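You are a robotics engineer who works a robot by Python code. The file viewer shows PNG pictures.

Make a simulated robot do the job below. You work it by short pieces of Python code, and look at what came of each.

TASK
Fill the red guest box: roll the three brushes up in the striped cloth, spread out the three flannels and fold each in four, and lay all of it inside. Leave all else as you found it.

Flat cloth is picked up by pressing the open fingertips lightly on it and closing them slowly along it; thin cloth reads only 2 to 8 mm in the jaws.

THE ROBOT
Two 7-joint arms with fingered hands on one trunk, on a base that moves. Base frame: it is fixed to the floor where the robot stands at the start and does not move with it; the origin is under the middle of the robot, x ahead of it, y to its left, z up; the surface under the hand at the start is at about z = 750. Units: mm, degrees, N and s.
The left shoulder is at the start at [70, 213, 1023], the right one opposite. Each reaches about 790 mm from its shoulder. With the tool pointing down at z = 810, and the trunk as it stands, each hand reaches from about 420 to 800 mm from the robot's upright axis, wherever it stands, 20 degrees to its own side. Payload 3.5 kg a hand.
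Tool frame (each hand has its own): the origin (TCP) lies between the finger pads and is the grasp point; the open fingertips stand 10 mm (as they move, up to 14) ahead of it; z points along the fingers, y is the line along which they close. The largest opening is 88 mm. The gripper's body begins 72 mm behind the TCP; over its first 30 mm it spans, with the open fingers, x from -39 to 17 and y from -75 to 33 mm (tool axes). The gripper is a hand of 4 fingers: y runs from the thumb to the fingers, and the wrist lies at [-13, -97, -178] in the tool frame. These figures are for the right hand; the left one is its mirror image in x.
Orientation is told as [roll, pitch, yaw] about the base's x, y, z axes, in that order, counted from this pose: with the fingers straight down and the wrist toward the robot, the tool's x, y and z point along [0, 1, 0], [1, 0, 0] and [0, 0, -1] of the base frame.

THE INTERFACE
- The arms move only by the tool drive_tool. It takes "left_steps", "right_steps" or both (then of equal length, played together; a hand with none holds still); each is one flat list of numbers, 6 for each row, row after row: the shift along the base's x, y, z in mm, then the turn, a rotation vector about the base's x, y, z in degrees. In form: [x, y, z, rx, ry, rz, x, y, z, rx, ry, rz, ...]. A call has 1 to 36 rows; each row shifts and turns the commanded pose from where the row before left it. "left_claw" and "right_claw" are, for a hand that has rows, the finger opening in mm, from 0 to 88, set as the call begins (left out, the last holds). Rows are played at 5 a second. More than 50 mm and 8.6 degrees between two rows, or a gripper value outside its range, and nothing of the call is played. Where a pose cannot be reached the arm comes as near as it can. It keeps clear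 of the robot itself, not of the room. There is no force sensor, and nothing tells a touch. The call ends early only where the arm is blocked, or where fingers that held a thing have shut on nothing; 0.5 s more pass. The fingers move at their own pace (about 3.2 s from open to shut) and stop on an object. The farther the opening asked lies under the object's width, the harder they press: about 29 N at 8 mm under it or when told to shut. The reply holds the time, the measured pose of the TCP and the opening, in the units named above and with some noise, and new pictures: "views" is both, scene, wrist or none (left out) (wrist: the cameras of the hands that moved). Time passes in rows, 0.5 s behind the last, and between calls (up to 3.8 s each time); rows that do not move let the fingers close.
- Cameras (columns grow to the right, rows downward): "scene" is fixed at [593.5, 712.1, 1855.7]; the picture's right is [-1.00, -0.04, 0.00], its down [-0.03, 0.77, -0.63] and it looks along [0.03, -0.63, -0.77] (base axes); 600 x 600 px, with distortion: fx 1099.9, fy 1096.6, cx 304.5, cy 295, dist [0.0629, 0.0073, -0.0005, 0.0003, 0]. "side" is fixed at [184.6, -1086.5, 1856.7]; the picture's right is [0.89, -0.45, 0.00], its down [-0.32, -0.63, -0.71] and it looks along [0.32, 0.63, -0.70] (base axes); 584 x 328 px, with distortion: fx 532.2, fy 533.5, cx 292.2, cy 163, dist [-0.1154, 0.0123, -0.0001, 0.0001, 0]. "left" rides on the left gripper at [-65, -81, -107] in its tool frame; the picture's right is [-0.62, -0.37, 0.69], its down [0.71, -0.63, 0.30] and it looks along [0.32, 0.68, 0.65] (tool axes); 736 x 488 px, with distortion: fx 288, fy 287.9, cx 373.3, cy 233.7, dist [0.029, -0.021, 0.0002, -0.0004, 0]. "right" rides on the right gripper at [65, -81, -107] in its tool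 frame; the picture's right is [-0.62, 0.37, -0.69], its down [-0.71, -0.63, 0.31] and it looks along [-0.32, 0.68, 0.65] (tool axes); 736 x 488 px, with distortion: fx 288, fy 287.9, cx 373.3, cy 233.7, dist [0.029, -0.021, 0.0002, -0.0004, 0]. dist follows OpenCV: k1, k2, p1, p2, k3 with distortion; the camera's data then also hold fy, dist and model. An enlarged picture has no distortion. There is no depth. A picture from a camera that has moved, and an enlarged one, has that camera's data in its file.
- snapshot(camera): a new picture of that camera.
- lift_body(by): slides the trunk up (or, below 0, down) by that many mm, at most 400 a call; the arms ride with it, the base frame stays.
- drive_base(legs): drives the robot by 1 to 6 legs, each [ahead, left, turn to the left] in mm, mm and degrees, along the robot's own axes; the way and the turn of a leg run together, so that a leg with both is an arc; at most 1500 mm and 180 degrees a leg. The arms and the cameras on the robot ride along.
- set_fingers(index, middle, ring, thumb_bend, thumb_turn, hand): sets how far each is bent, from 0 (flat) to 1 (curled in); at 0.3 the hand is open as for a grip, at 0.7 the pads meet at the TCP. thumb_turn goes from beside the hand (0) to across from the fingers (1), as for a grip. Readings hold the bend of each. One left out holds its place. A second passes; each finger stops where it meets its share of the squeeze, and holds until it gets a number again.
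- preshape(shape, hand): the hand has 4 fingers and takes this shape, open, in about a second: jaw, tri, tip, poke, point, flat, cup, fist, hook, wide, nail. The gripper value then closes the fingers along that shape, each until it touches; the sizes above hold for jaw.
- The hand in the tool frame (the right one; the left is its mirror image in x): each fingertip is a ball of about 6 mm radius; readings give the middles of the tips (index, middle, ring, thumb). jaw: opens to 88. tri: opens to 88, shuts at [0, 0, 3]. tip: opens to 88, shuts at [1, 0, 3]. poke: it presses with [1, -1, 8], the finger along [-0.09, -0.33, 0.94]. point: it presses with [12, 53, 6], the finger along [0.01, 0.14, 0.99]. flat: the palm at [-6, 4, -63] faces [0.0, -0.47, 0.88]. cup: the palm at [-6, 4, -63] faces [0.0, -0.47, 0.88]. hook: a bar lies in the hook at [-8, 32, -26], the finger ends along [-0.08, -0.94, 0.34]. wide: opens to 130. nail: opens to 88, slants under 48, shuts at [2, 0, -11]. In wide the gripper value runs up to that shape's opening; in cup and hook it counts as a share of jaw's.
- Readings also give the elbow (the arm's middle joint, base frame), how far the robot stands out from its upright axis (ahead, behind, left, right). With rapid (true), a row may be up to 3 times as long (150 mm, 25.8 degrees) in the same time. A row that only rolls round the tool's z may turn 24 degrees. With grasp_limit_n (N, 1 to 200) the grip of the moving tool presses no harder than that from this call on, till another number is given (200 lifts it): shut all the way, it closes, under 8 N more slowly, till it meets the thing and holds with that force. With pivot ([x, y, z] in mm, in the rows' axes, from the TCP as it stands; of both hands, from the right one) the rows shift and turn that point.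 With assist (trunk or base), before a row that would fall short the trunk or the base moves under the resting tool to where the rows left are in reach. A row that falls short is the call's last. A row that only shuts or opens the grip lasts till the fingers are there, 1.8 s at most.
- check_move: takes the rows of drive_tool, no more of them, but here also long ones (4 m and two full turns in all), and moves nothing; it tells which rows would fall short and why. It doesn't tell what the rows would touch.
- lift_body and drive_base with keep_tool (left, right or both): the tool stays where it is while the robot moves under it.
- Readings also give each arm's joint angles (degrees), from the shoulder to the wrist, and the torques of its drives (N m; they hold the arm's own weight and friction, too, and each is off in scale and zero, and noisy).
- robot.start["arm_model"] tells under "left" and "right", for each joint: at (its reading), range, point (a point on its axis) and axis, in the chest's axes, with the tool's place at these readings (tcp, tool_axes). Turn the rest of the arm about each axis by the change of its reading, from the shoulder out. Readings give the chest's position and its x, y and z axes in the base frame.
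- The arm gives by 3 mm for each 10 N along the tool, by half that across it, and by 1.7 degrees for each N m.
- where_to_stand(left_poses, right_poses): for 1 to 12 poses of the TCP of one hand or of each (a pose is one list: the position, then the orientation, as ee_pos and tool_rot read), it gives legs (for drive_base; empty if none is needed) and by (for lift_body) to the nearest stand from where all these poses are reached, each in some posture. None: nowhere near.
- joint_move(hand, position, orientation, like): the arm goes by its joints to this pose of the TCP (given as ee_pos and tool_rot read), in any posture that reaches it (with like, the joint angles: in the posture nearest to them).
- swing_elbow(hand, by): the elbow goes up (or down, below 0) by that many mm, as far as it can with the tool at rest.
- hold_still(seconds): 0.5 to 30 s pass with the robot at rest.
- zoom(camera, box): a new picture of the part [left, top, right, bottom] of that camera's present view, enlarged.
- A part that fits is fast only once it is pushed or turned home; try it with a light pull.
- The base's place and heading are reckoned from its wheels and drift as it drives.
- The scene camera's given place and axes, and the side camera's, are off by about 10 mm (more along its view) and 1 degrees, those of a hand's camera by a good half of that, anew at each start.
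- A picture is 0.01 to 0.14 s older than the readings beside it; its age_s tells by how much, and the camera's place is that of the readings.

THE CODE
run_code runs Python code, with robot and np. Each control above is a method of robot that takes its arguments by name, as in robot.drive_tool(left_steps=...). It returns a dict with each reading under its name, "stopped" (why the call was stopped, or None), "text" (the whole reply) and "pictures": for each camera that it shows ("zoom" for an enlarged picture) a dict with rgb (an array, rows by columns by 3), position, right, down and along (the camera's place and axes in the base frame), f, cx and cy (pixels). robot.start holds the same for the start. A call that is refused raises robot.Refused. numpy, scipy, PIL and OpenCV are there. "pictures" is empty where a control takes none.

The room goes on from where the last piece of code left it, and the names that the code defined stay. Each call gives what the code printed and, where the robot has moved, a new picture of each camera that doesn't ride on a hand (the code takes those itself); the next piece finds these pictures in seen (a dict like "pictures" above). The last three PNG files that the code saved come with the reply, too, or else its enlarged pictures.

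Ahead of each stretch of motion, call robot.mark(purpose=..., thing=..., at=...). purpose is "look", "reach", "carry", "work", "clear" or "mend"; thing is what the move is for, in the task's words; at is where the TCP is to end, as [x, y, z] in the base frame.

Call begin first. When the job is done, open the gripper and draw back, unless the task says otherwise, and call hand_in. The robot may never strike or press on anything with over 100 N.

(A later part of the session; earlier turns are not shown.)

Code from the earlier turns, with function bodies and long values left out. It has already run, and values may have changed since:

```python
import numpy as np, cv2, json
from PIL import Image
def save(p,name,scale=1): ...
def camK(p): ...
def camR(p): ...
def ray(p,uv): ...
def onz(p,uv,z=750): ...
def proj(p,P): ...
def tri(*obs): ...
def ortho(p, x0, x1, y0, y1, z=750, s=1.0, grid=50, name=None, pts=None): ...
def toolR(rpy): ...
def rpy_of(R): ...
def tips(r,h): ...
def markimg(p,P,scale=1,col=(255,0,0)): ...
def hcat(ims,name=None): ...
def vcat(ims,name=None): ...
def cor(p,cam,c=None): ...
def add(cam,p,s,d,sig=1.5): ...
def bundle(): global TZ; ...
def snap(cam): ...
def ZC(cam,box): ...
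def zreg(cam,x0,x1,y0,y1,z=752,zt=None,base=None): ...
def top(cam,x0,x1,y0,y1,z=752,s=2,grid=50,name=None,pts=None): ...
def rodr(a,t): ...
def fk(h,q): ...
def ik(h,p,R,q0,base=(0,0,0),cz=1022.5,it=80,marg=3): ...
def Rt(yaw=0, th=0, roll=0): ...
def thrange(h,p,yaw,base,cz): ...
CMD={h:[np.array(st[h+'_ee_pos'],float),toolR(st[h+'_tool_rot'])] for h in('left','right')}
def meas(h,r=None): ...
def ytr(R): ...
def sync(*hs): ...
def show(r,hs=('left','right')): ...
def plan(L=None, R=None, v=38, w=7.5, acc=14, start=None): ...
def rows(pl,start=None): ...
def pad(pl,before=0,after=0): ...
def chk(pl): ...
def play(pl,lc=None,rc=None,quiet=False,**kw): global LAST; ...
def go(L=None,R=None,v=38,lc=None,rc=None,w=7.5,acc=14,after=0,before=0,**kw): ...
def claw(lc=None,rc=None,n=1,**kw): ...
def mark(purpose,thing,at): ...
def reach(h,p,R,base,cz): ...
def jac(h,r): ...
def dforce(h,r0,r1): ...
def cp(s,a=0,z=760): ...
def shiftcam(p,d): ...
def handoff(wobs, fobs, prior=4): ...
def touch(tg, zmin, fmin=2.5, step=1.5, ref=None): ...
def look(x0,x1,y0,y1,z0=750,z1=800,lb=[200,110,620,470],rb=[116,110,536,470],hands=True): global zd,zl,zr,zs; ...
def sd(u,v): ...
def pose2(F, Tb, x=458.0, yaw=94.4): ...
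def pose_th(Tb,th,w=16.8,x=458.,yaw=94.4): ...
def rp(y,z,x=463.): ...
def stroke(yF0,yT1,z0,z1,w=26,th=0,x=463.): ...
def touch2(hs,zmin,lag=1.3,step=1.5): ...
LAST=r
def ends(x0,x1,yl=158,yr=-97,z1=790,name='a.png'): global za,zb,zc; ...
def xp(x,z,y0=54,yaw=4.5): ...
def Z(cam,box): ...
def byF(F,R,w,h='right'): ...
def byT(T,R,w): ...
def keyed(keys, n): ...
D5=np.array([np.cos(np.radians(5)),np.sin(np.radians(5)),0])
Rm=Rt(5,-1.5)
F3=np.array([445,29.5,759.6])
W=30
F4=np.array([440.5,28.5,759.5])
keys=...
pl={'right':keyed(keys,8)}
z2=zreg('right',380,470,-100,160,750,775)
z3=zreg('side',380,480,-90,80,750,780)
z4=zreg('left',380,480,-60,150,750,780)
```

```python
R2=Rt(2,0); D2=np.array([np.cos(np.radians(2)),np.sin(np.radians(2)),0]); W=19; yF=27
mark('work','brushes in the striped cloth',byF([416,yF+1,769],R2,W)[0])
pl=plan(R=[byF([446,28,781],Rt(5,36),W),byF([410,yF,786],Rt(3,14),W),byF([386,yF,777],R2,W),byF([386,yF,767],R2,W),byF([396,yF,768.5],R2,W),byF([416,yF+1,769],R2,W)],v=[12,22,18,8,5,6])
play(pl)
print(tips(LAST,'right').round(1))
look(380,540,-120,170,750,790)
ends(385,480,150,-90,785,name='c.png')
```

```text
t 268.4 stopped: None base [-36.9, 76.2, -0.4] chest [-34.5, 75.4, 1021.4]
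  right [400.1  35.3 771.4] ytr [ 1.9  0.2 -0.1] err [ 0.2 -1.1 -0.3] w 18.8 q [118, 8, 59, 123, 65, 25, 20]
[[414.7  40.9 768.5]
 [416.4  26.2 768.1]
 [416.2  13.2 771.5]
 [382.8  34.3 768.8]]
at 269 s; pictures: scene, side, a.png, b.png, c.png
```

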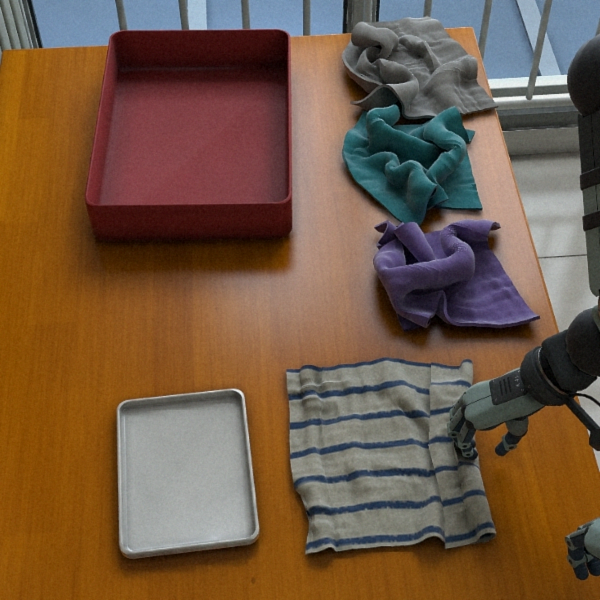

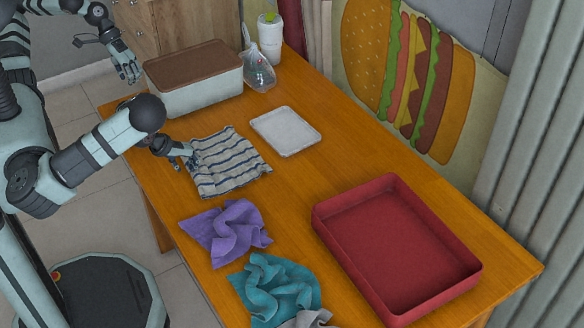

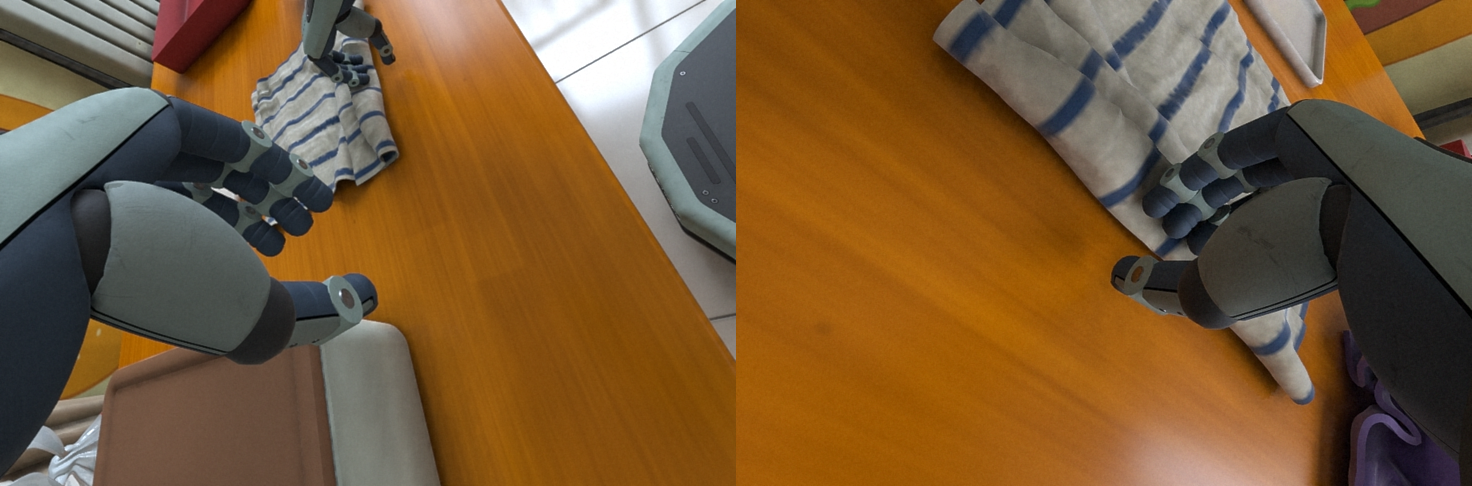

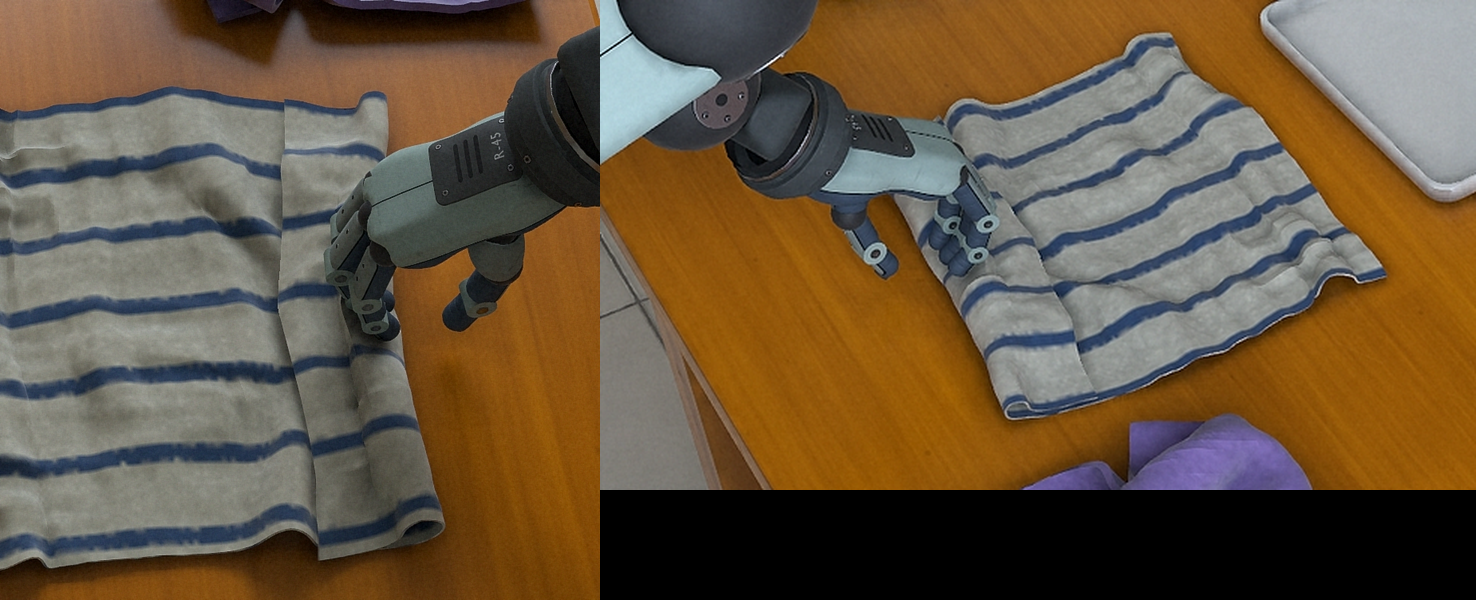

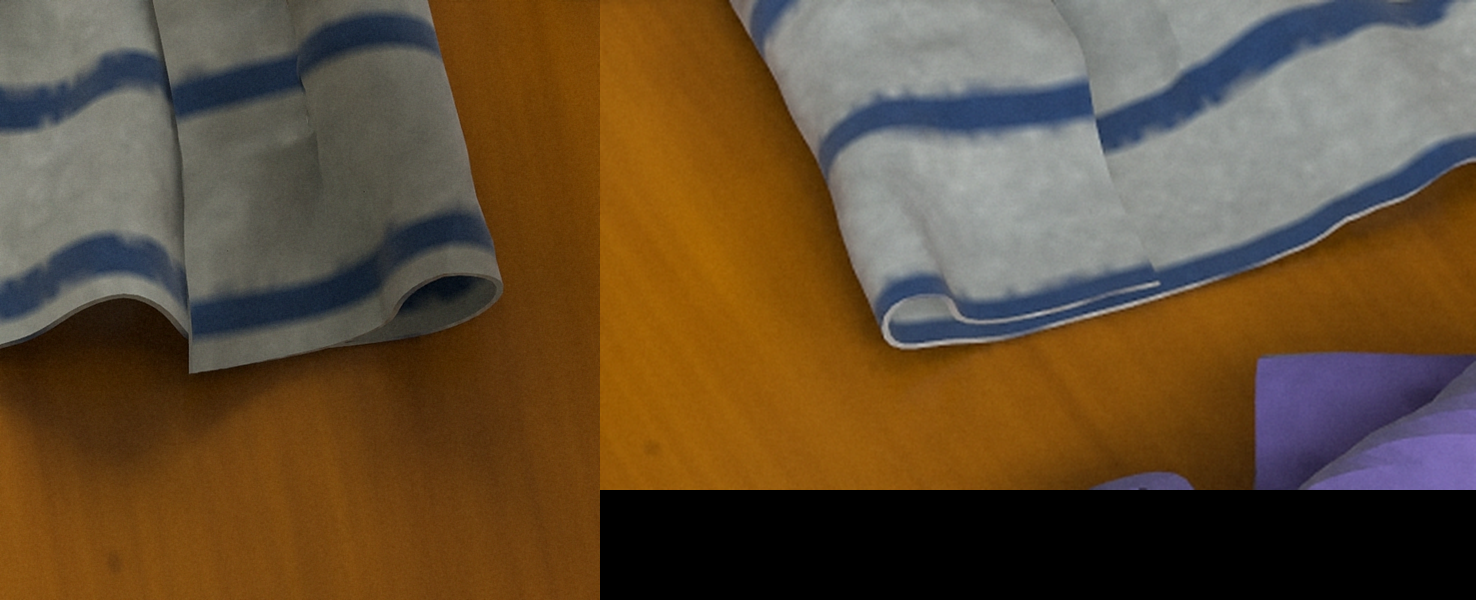

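```python
top('scene',380,500,-110,170,z=758,s=4.5,grid=20,name='c.png')
z1=zreg('scene',400,475,0,130,750,775); z2=zreg('right',395,475,20,160,750,775); z3=zreg('side',400,475,-70,50,750,775); z4=zreg('left',395,475,0,150,750,775)
hcat([z1,z2],'a.png'); hcat([Image.fromarray(z3['rgb']).resize((876,490),Image.LANCZOS),z4],'b.png')
```

```text
at 269 s; pictures: c.png, a.png, b.png
```

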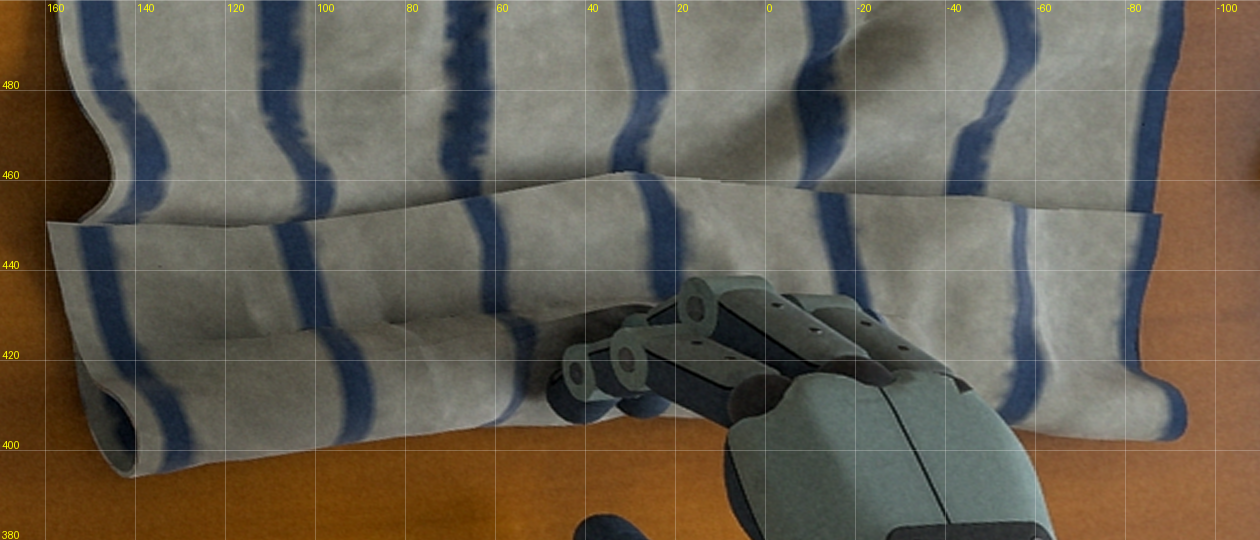

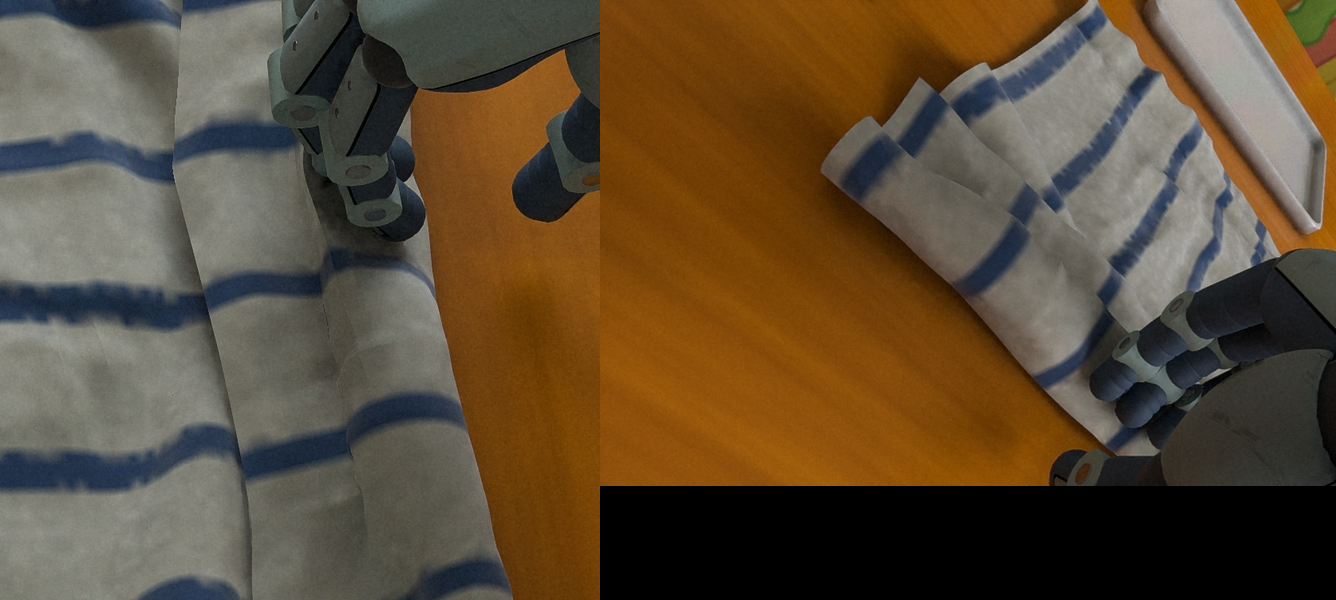

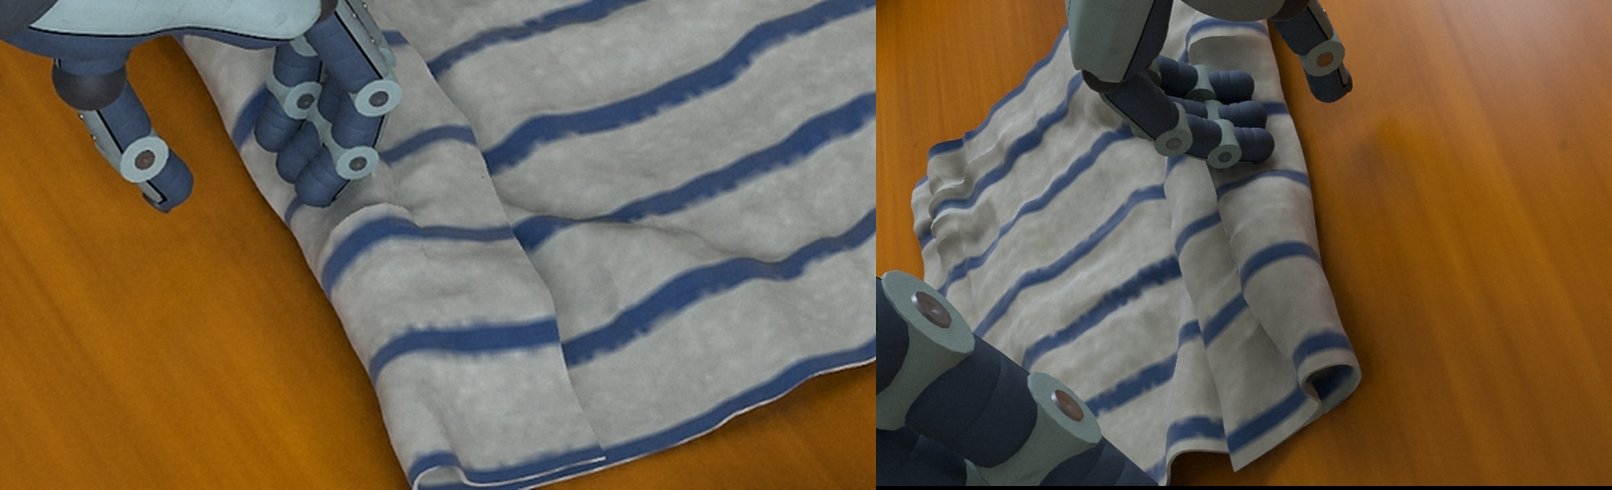

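```python
W=38; yF=24; R13=Rt(2,13)
F5=np.array([458.5,yF,760.5])
keys=[(0,*CMD['right']),(2,*byF([420,27,779],Rt(2,2),22)),(5,*byF([455,yF,776],Rt(2,12),W)),(7,*byF(F5+[0,0,4],R13,W)),(8,*byF(F5,R13,W))]
play({'right':keyed(keys,8)},rc=W)
touch2(['right'],CMD['right'][0][2]-5,lag=0.5)
print(tips(LAST,'right').round(1))
look(380,540,-120,170,750,790)
```

```text
t 270.8 stopped: None base [-36.9, 76.2, -0.4] chest [-34.0, 75.2, 1021.7]
  right [434.6  30.3 767.9] ytr [ 1.9 13.1 -0.1] err [ 0.4 -1.9 -0.9] w 36.5 q [115, 12, 60, 106, 60, 7, 0]
{'right': (768.8, -0.9)}
{'right': (767.3, -0.8)}
{'right': (765.8, -0.8)}
{'right': (764.3, 0.4)}
[[457.8  36.9 755.8]
 [458.6  23.5 756.1]
 [460.7   8.6 758.9]
 [408.8  30.5 767. ]]
at 273 s; pictures: scene, side, a.png, b.png
```

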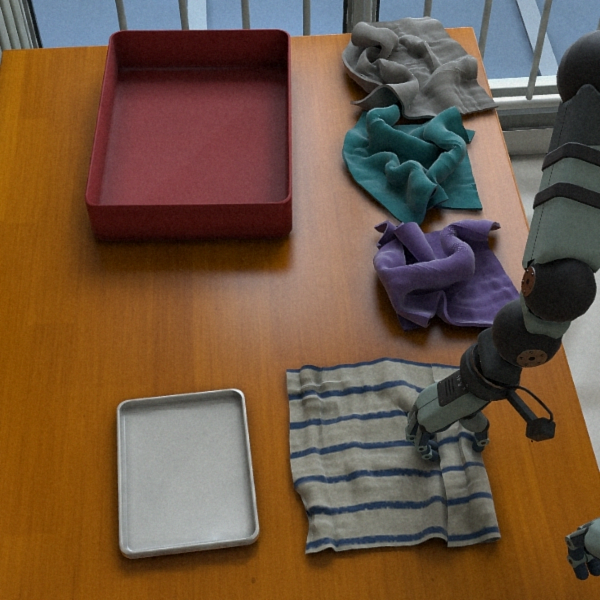

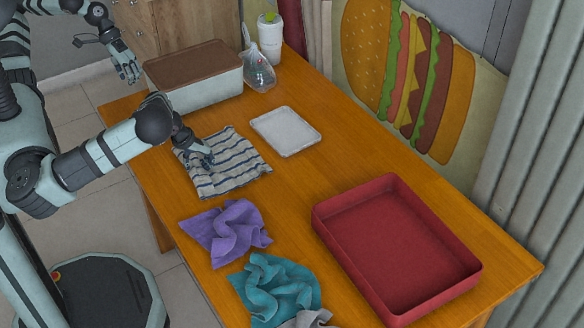

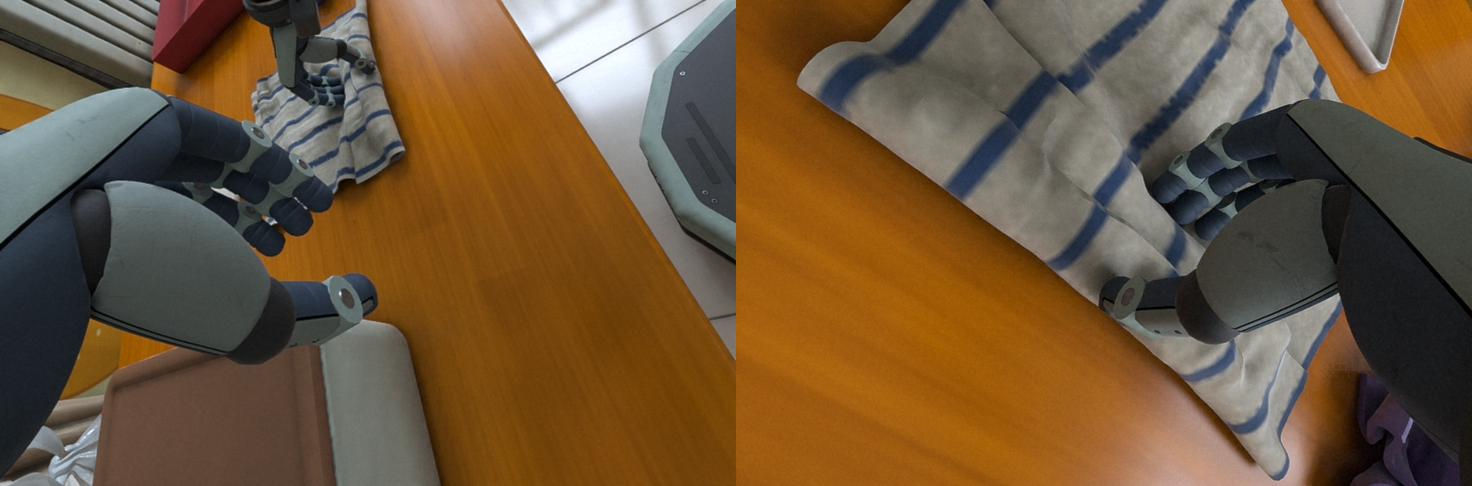

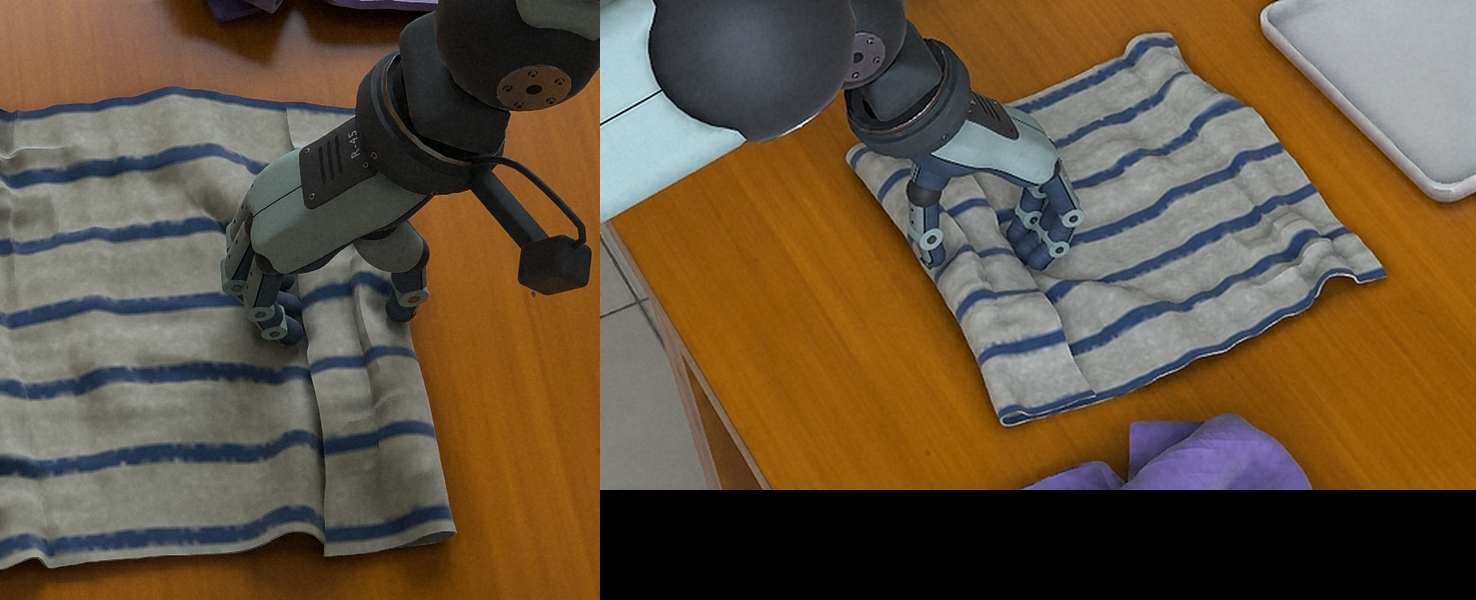

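```python
z1=zreg('scene',400,480,10,100,750,775); z2=zreg('right',420,470,10,100,750,775); z3=zreg('side',420,480,-50,40,750,775); z4=zreg('left',410,475,10,110,750,775)
hcat([z1,z2],'a.png'); hcat([Image.fromarray(z3['rgb']).resize((876,490),Image.LANCZOS),z4],'b.png')
```

```text
at 273 s; pictures: a.png, b.png
```

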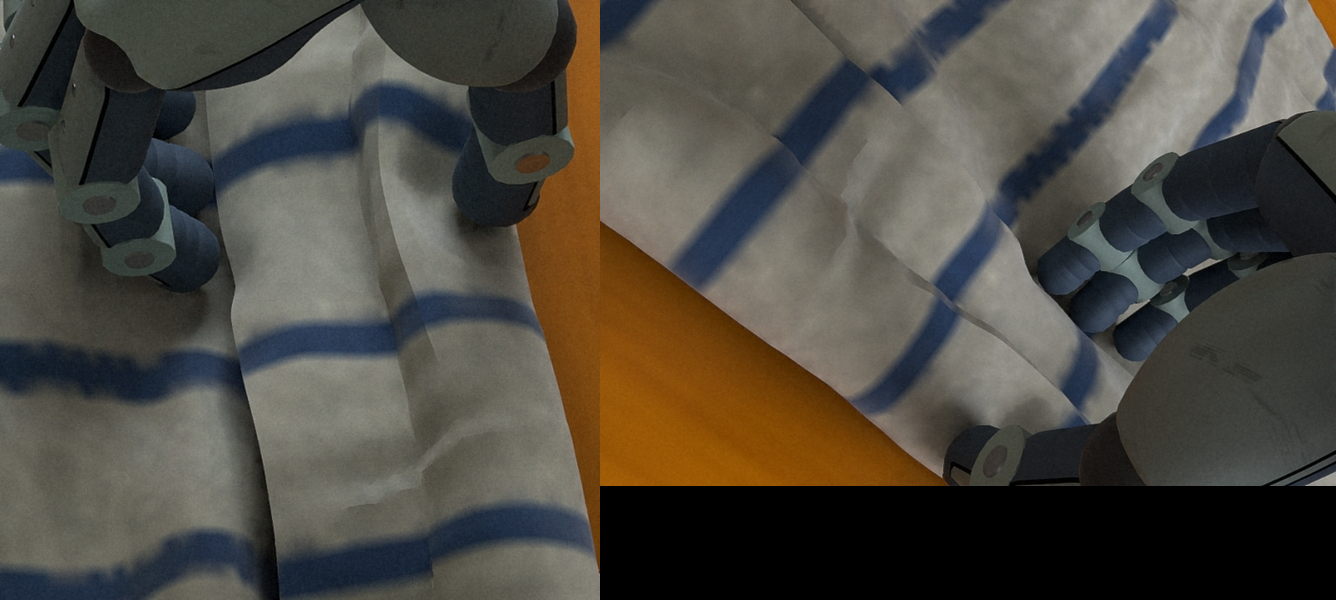

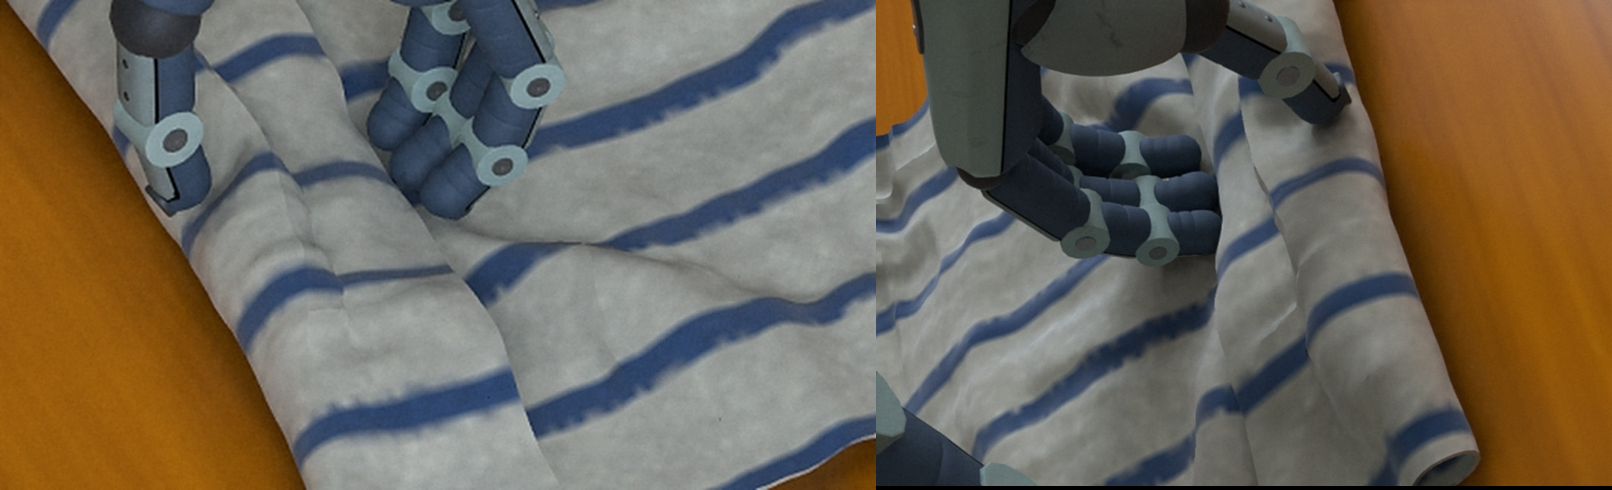

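```python
top('scene',520,700,-120,190,z=754,s=4,grid=20,name='c.png')
z3=zreg('side',540,660,-100,170,750,775); save(z3,'b.png',2)
z2=zreg('right',560,660,-100,170,750,775); save(z2,'a.png',1.5)
for bx in (-37,-70,-90):
    for h,y in(('left',132),('right',-48)):
        print(bx,h,[reach(h,np.array([x,y,z]),Rt(0,th),[bx,76,-0.4],1022)[0] for x,z,th in((610,760,0),(610,760,15),(450,900,0),(300,775,0),(300,775,15),(300,775,-10),(260,770,20))])
```

```text
-37 left [0.0, 0.0, 0.0, 12.5, 0.0, 23.9, 0.3]
-37 right [0.0, 0.0, 0.0, 37.9, 6.3, 54.5, 21.0]
-70 left [0.1, 0.2, 0.1, 0.0, 0.2, 5.7, 0.0]
-70 right [0.0, 0.1, 0.0, 15.0, 0.0, 32.2, 0.2]
-90 left [0.1, 9.6, 0.1, 0.1, 0.1, 0.1, 0.1]
-90 right [0.2, 1.0, 0.0, 0.5, 0.0, 17.6, 0.0]
at 273 s; pictures: c.png, b.png, a.png
```

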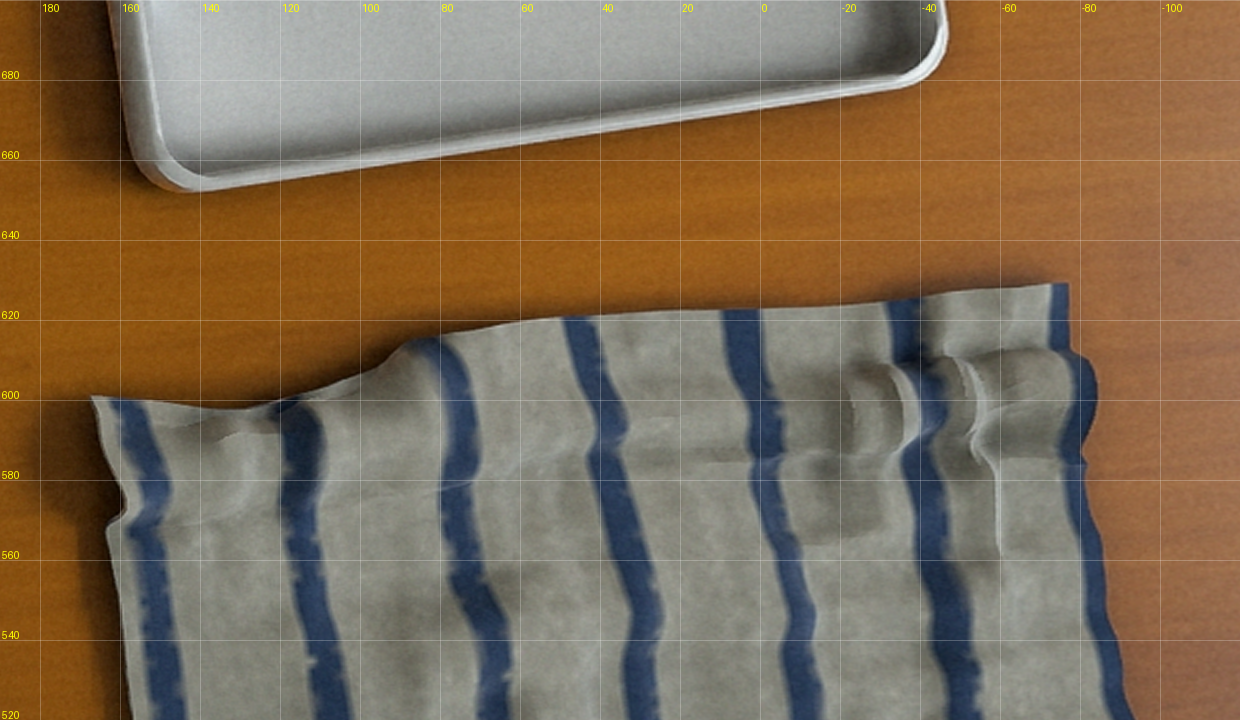

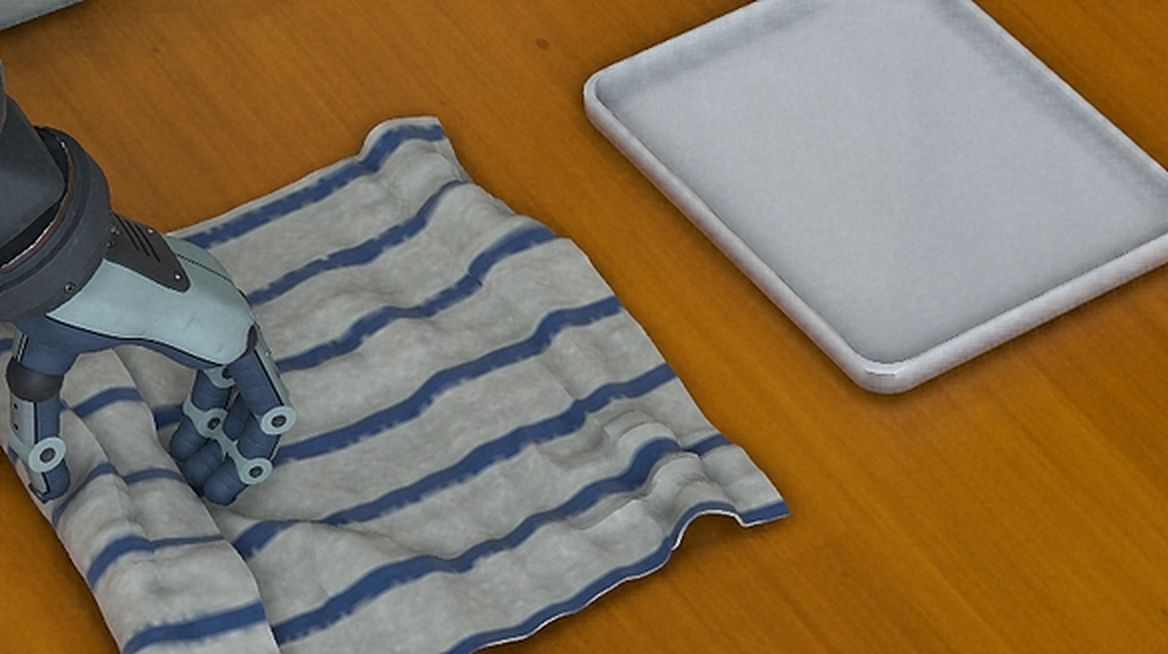

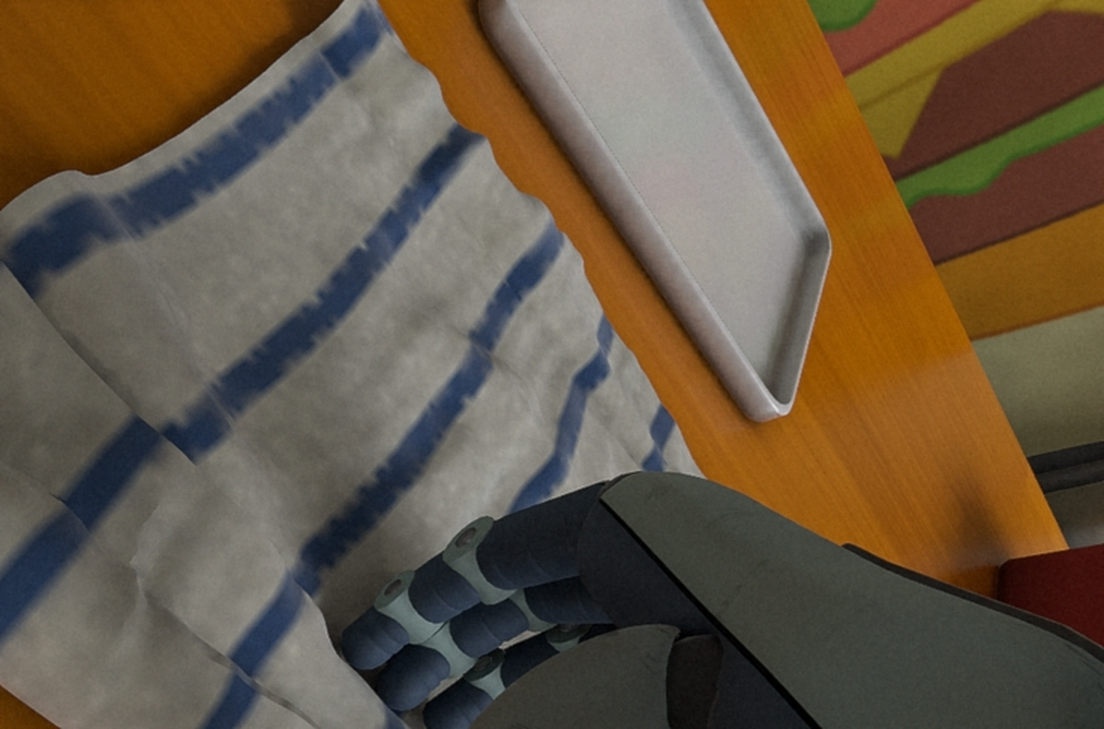

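```python
pL=np.array([589,137,763.]); pR=np.array([609.5,-52,763.]); R3=Rt(3,0)
mark('reach','striped cloth',pR)
cr=CMD['right'][0]; cl=CMD['left'][0]
pl=plan(L=[(cl+[12,-6,-4],Rt(-60)),([480,190,890],Rt(-20)),(pL+[-4,1,32],R3),(pL,R3)],
        R=[(cr+[0,-2,24],Rt(2,12)),([530,-30,812],Rt(3,5)),(pR+[-3,0,26],R3),(pR,R3)],v=[16,38,36,10])
print(chk(pl)['text']); play(pl,rc=26,grasp_limit_n=20)
touch2(['left','right'],754,lag=1.0)
look(540,660,-120,190,750,790)
```

```text
17 rows: every row is in reach
left fingertips at the last pose, as now bent (base frame): [[609.0, 133.0, 760.0], [609.0, 147.0, 760.0], [608.0, 161.0, 763.0], [568.0, 136.0, 760.0]]
right fingertips at the last pose, as now bent (base frame): [[635.0, -47.0, 759.0], [635.0, -61.0, 759.0], [637.0, -75.0, 762.0], [584.0, -55.0, 759.0]]
every row is in reach
left fingertips at the last pose, as now bent (base frame): [[609.0, 133.0, 760.0], [609.0, 147.0, 760.0], [608.0, 161.0, 763.0], [568.0, 136.0, 760.0]]
right fingertips at the last pose, as now bent (base frame): [[635.0, -47.0, 759.0], [635.0, -61.0, 759.0], [637.0, -75.0, 762.0], [584.0, -55.0, 759.0]]
t 277.5 stopped: None base [-36.9, 76.2, -0.4] chest [-32.7, 73.8, 1023.2]
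  left [589.9 137.4 763.3] ytr [3.1 0.2 0.2] err [0.9 0.4 0.3] w 27.0 q [111, 5, 46, 77, 45, 7, -11]
  right [609.8 -53.7 761.9] ytr [3.  0.1 0. ] err [ 0.3 -1.7 -1.1] w 24.4 q [108, 17, 50, 76, 40, 7, -31]
{'left': (763.0, 0.3), 'right': (763.0, -1.1)}
{'left': (761.5, -0.1), 'right': (761.5, -0.5)}
{'left': (760.0, 0.4), 'right': (760.0, 0.0)}
{'left': (758.5, -0.1), 'right': (758.5, 1.1)}
{'left': (757.0, 1.0), 'right': (758.5, 1.5)}
{'left': (755.5, 2.0), 'right': (758.5, 1.5)}
at 281 s; pictures: scene, side, a.png, b.png
```

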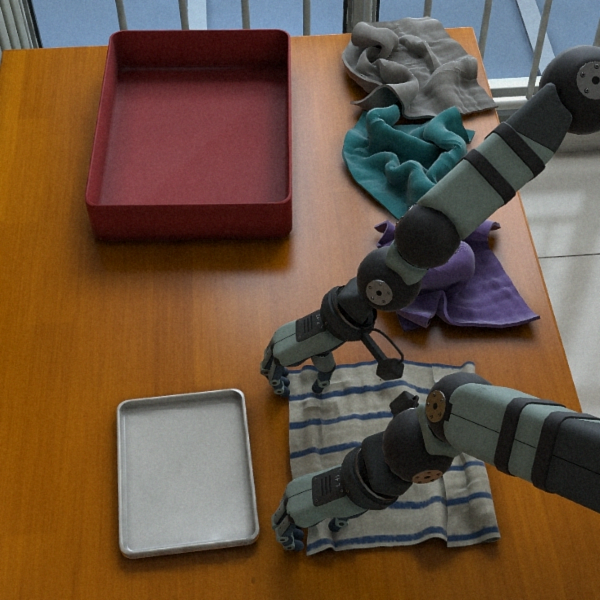

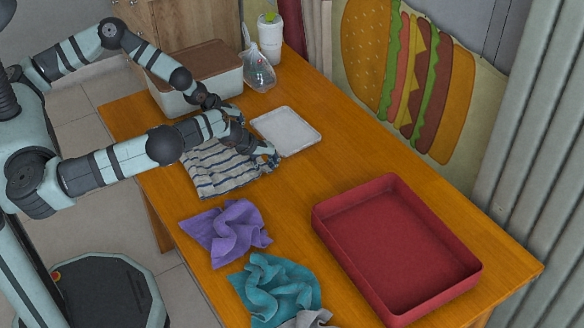

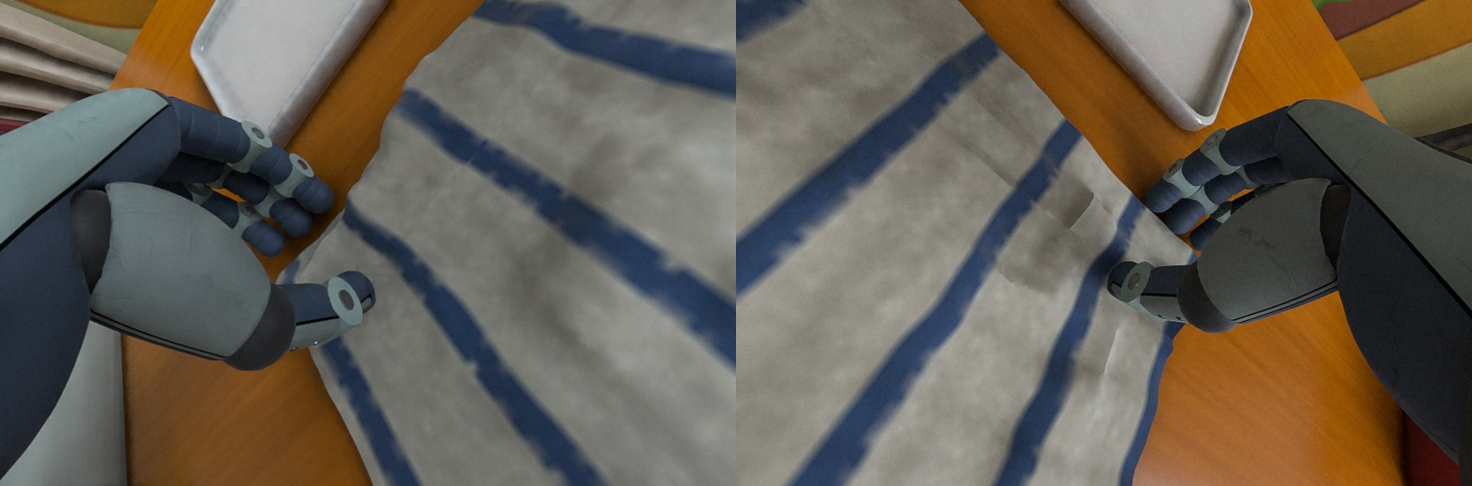

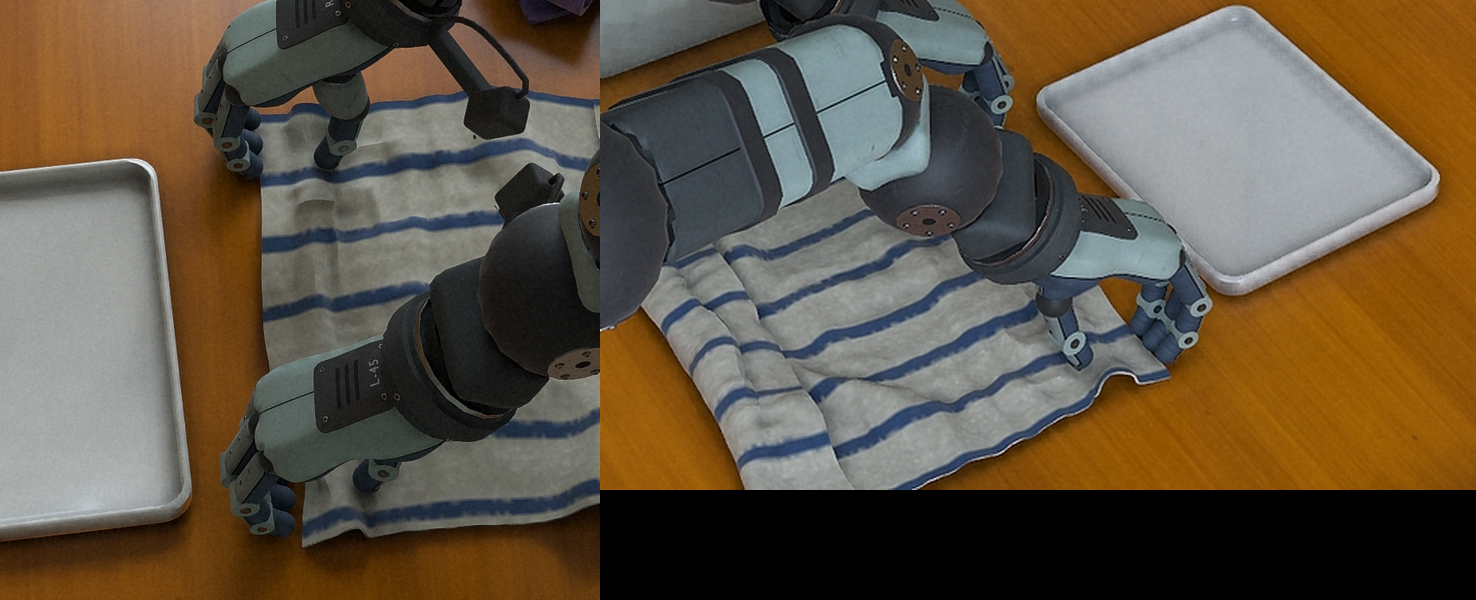

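```python
CMD['left'][0]=CMD['left'][0]
pl={'left':[(CMD['left'][0]+[0,0,.7],R3)]*6,'right':[(CMD['right'][0],R3)]*6}
play(pl,lc=0,rc=0,grasp_limit_n=20)
look(540,660,-120,190,750,790)
```

```text
t 284.0 stopped: None base [-36.9, 76.2, -0.4] chest [-34.4, 73.7, 1023.3]
  left [589.4 136.6 759.2] ytr [ 3.1 -0.1  0.2] err [ 0.4 -0.4  3. ] w 0.0 q [110, 5, 46, 77, 45, 8, -11]
  right [610.5 -53.2 761.2] ytr [ 2.9 -0.1  0.1] err [ 1.  -1.2  2.7] w 0.0 q [107, 16, 50, 75, 40, 7, -31]
at 286 s; pictures: scene, side, a.png, b.png
```

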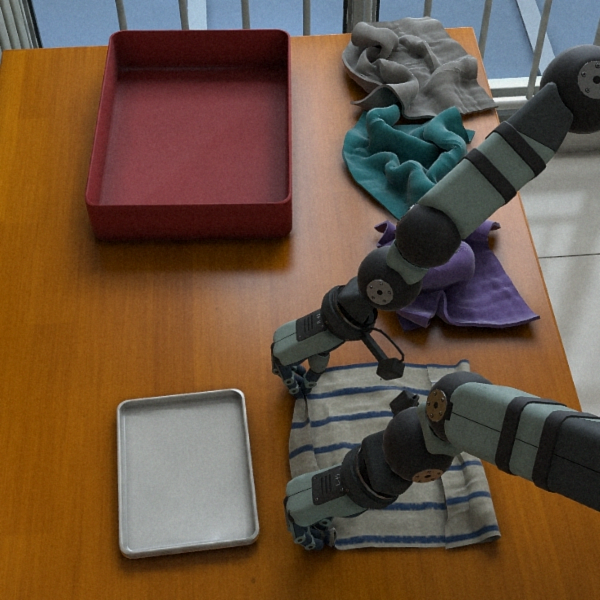

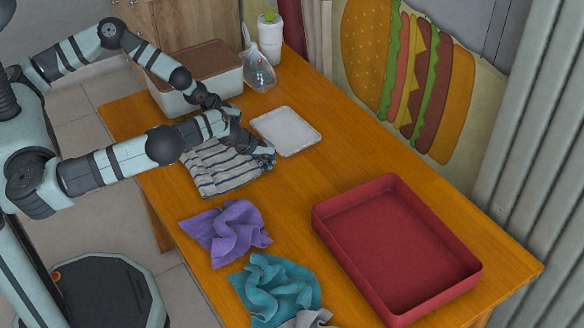

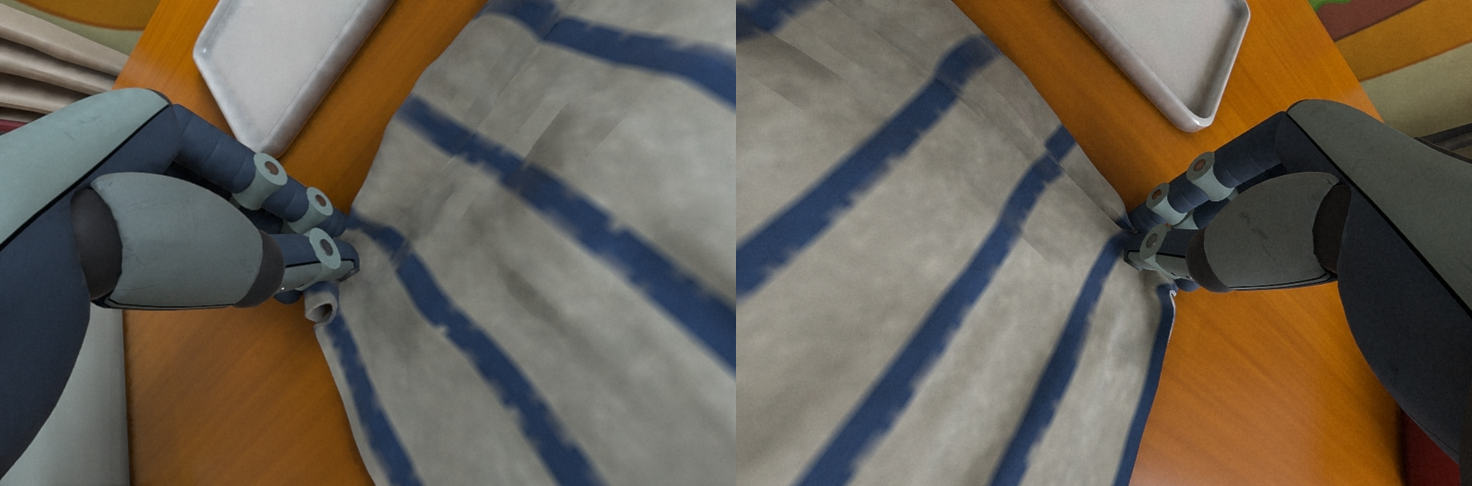

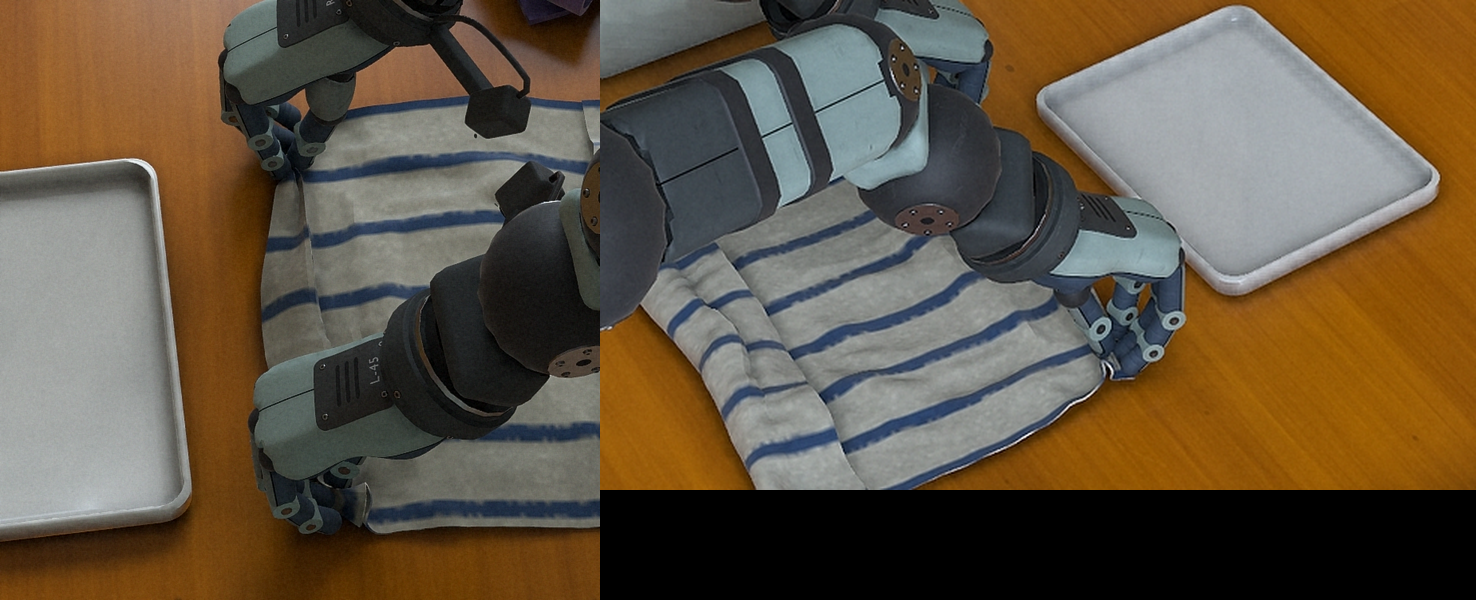

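```python
def arcp(c,L,a,y):
    a=np.radians(a); r=8; l=L-r*a
    return np.array([c+r*np.sin(a)+l*np.cos(a),y,757.5-r*np.cos(a)+8*0+l*np.sin(a)+9*np.cos(a)**2*(np.cos(a)>0)+3])
yl=lambda a:137-8*a/140; yr=lambda a:-52-8*a/140
A=[8,25,50,75,100]
Lw=[(arcp(440,148,a,yl(a)),R3) for a in A]; Rw=[(arcp(445,163,a,yr(a)),R3) for a in A]
print([p.round() for p,_ in Lw],[p.round() for p,_ in Rw])
mark('work','striped cloth',arcp(445,163,140,yr(140)))
pl=plan(L=Lw,R=Rw,v=[12,22,26,26,24],acc=8); print(chk(pl)['text'][:40]); play(pl)
look(380,540,-120,170,750,800,lb=[0,0,736,488],rb=[0,0,736,488])
ends(385,480,150,-90,790,name='c.png')
```

```text
[array([587., 137., 782.]), array([574., 136., 822.]), array([537., 134., 867.]), array([483., 133., 892.]), array([425., 131., 894.])] [array([606., -52., 784.]), array([593., -53., 828.]), array([551., -55., 879.]), array([492., -56., 906.]), array([427., -58., 909.])]
15 rows: every row is in reach
left fingertips at the last pose, as now bent (base frame): [[429.0, 127.0, 890.0], [425.0, 142.0, 890.0], [422.0, 154.0, 893.0], [419.0, 131.0, 890.0]]
right fingertips at the last pose, as now bent (base frame): [[432.0, -53.0, 904.0], [429.0, -69.0, 905.0], [426.0, -82.0, 908.0], [421.0, -59.0, 905.0]]
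every row is in reach
left fingertips at
t 289.8 stopped: None base [-36.9, 76.2, -0.4] chest [-33.9, 73.6, 1022.8]
  left [425.1 131.6 893.8] ytr [ 3.  -0.   0.1] err [ 0.5  0.3 -0.1] w 0.0 q [138, 14, 61, 121, 64, 3, 16]
  right [427.1 -58.8 907.6] ytr [2.7 0.2 0.2] err [ 0.1 -1.1 -1.1] w 0.0 q [138, 33, 62, 126, 64, 5, -3]
at 290 s; pictures: scene, side, a.png, b.png, c.png
```

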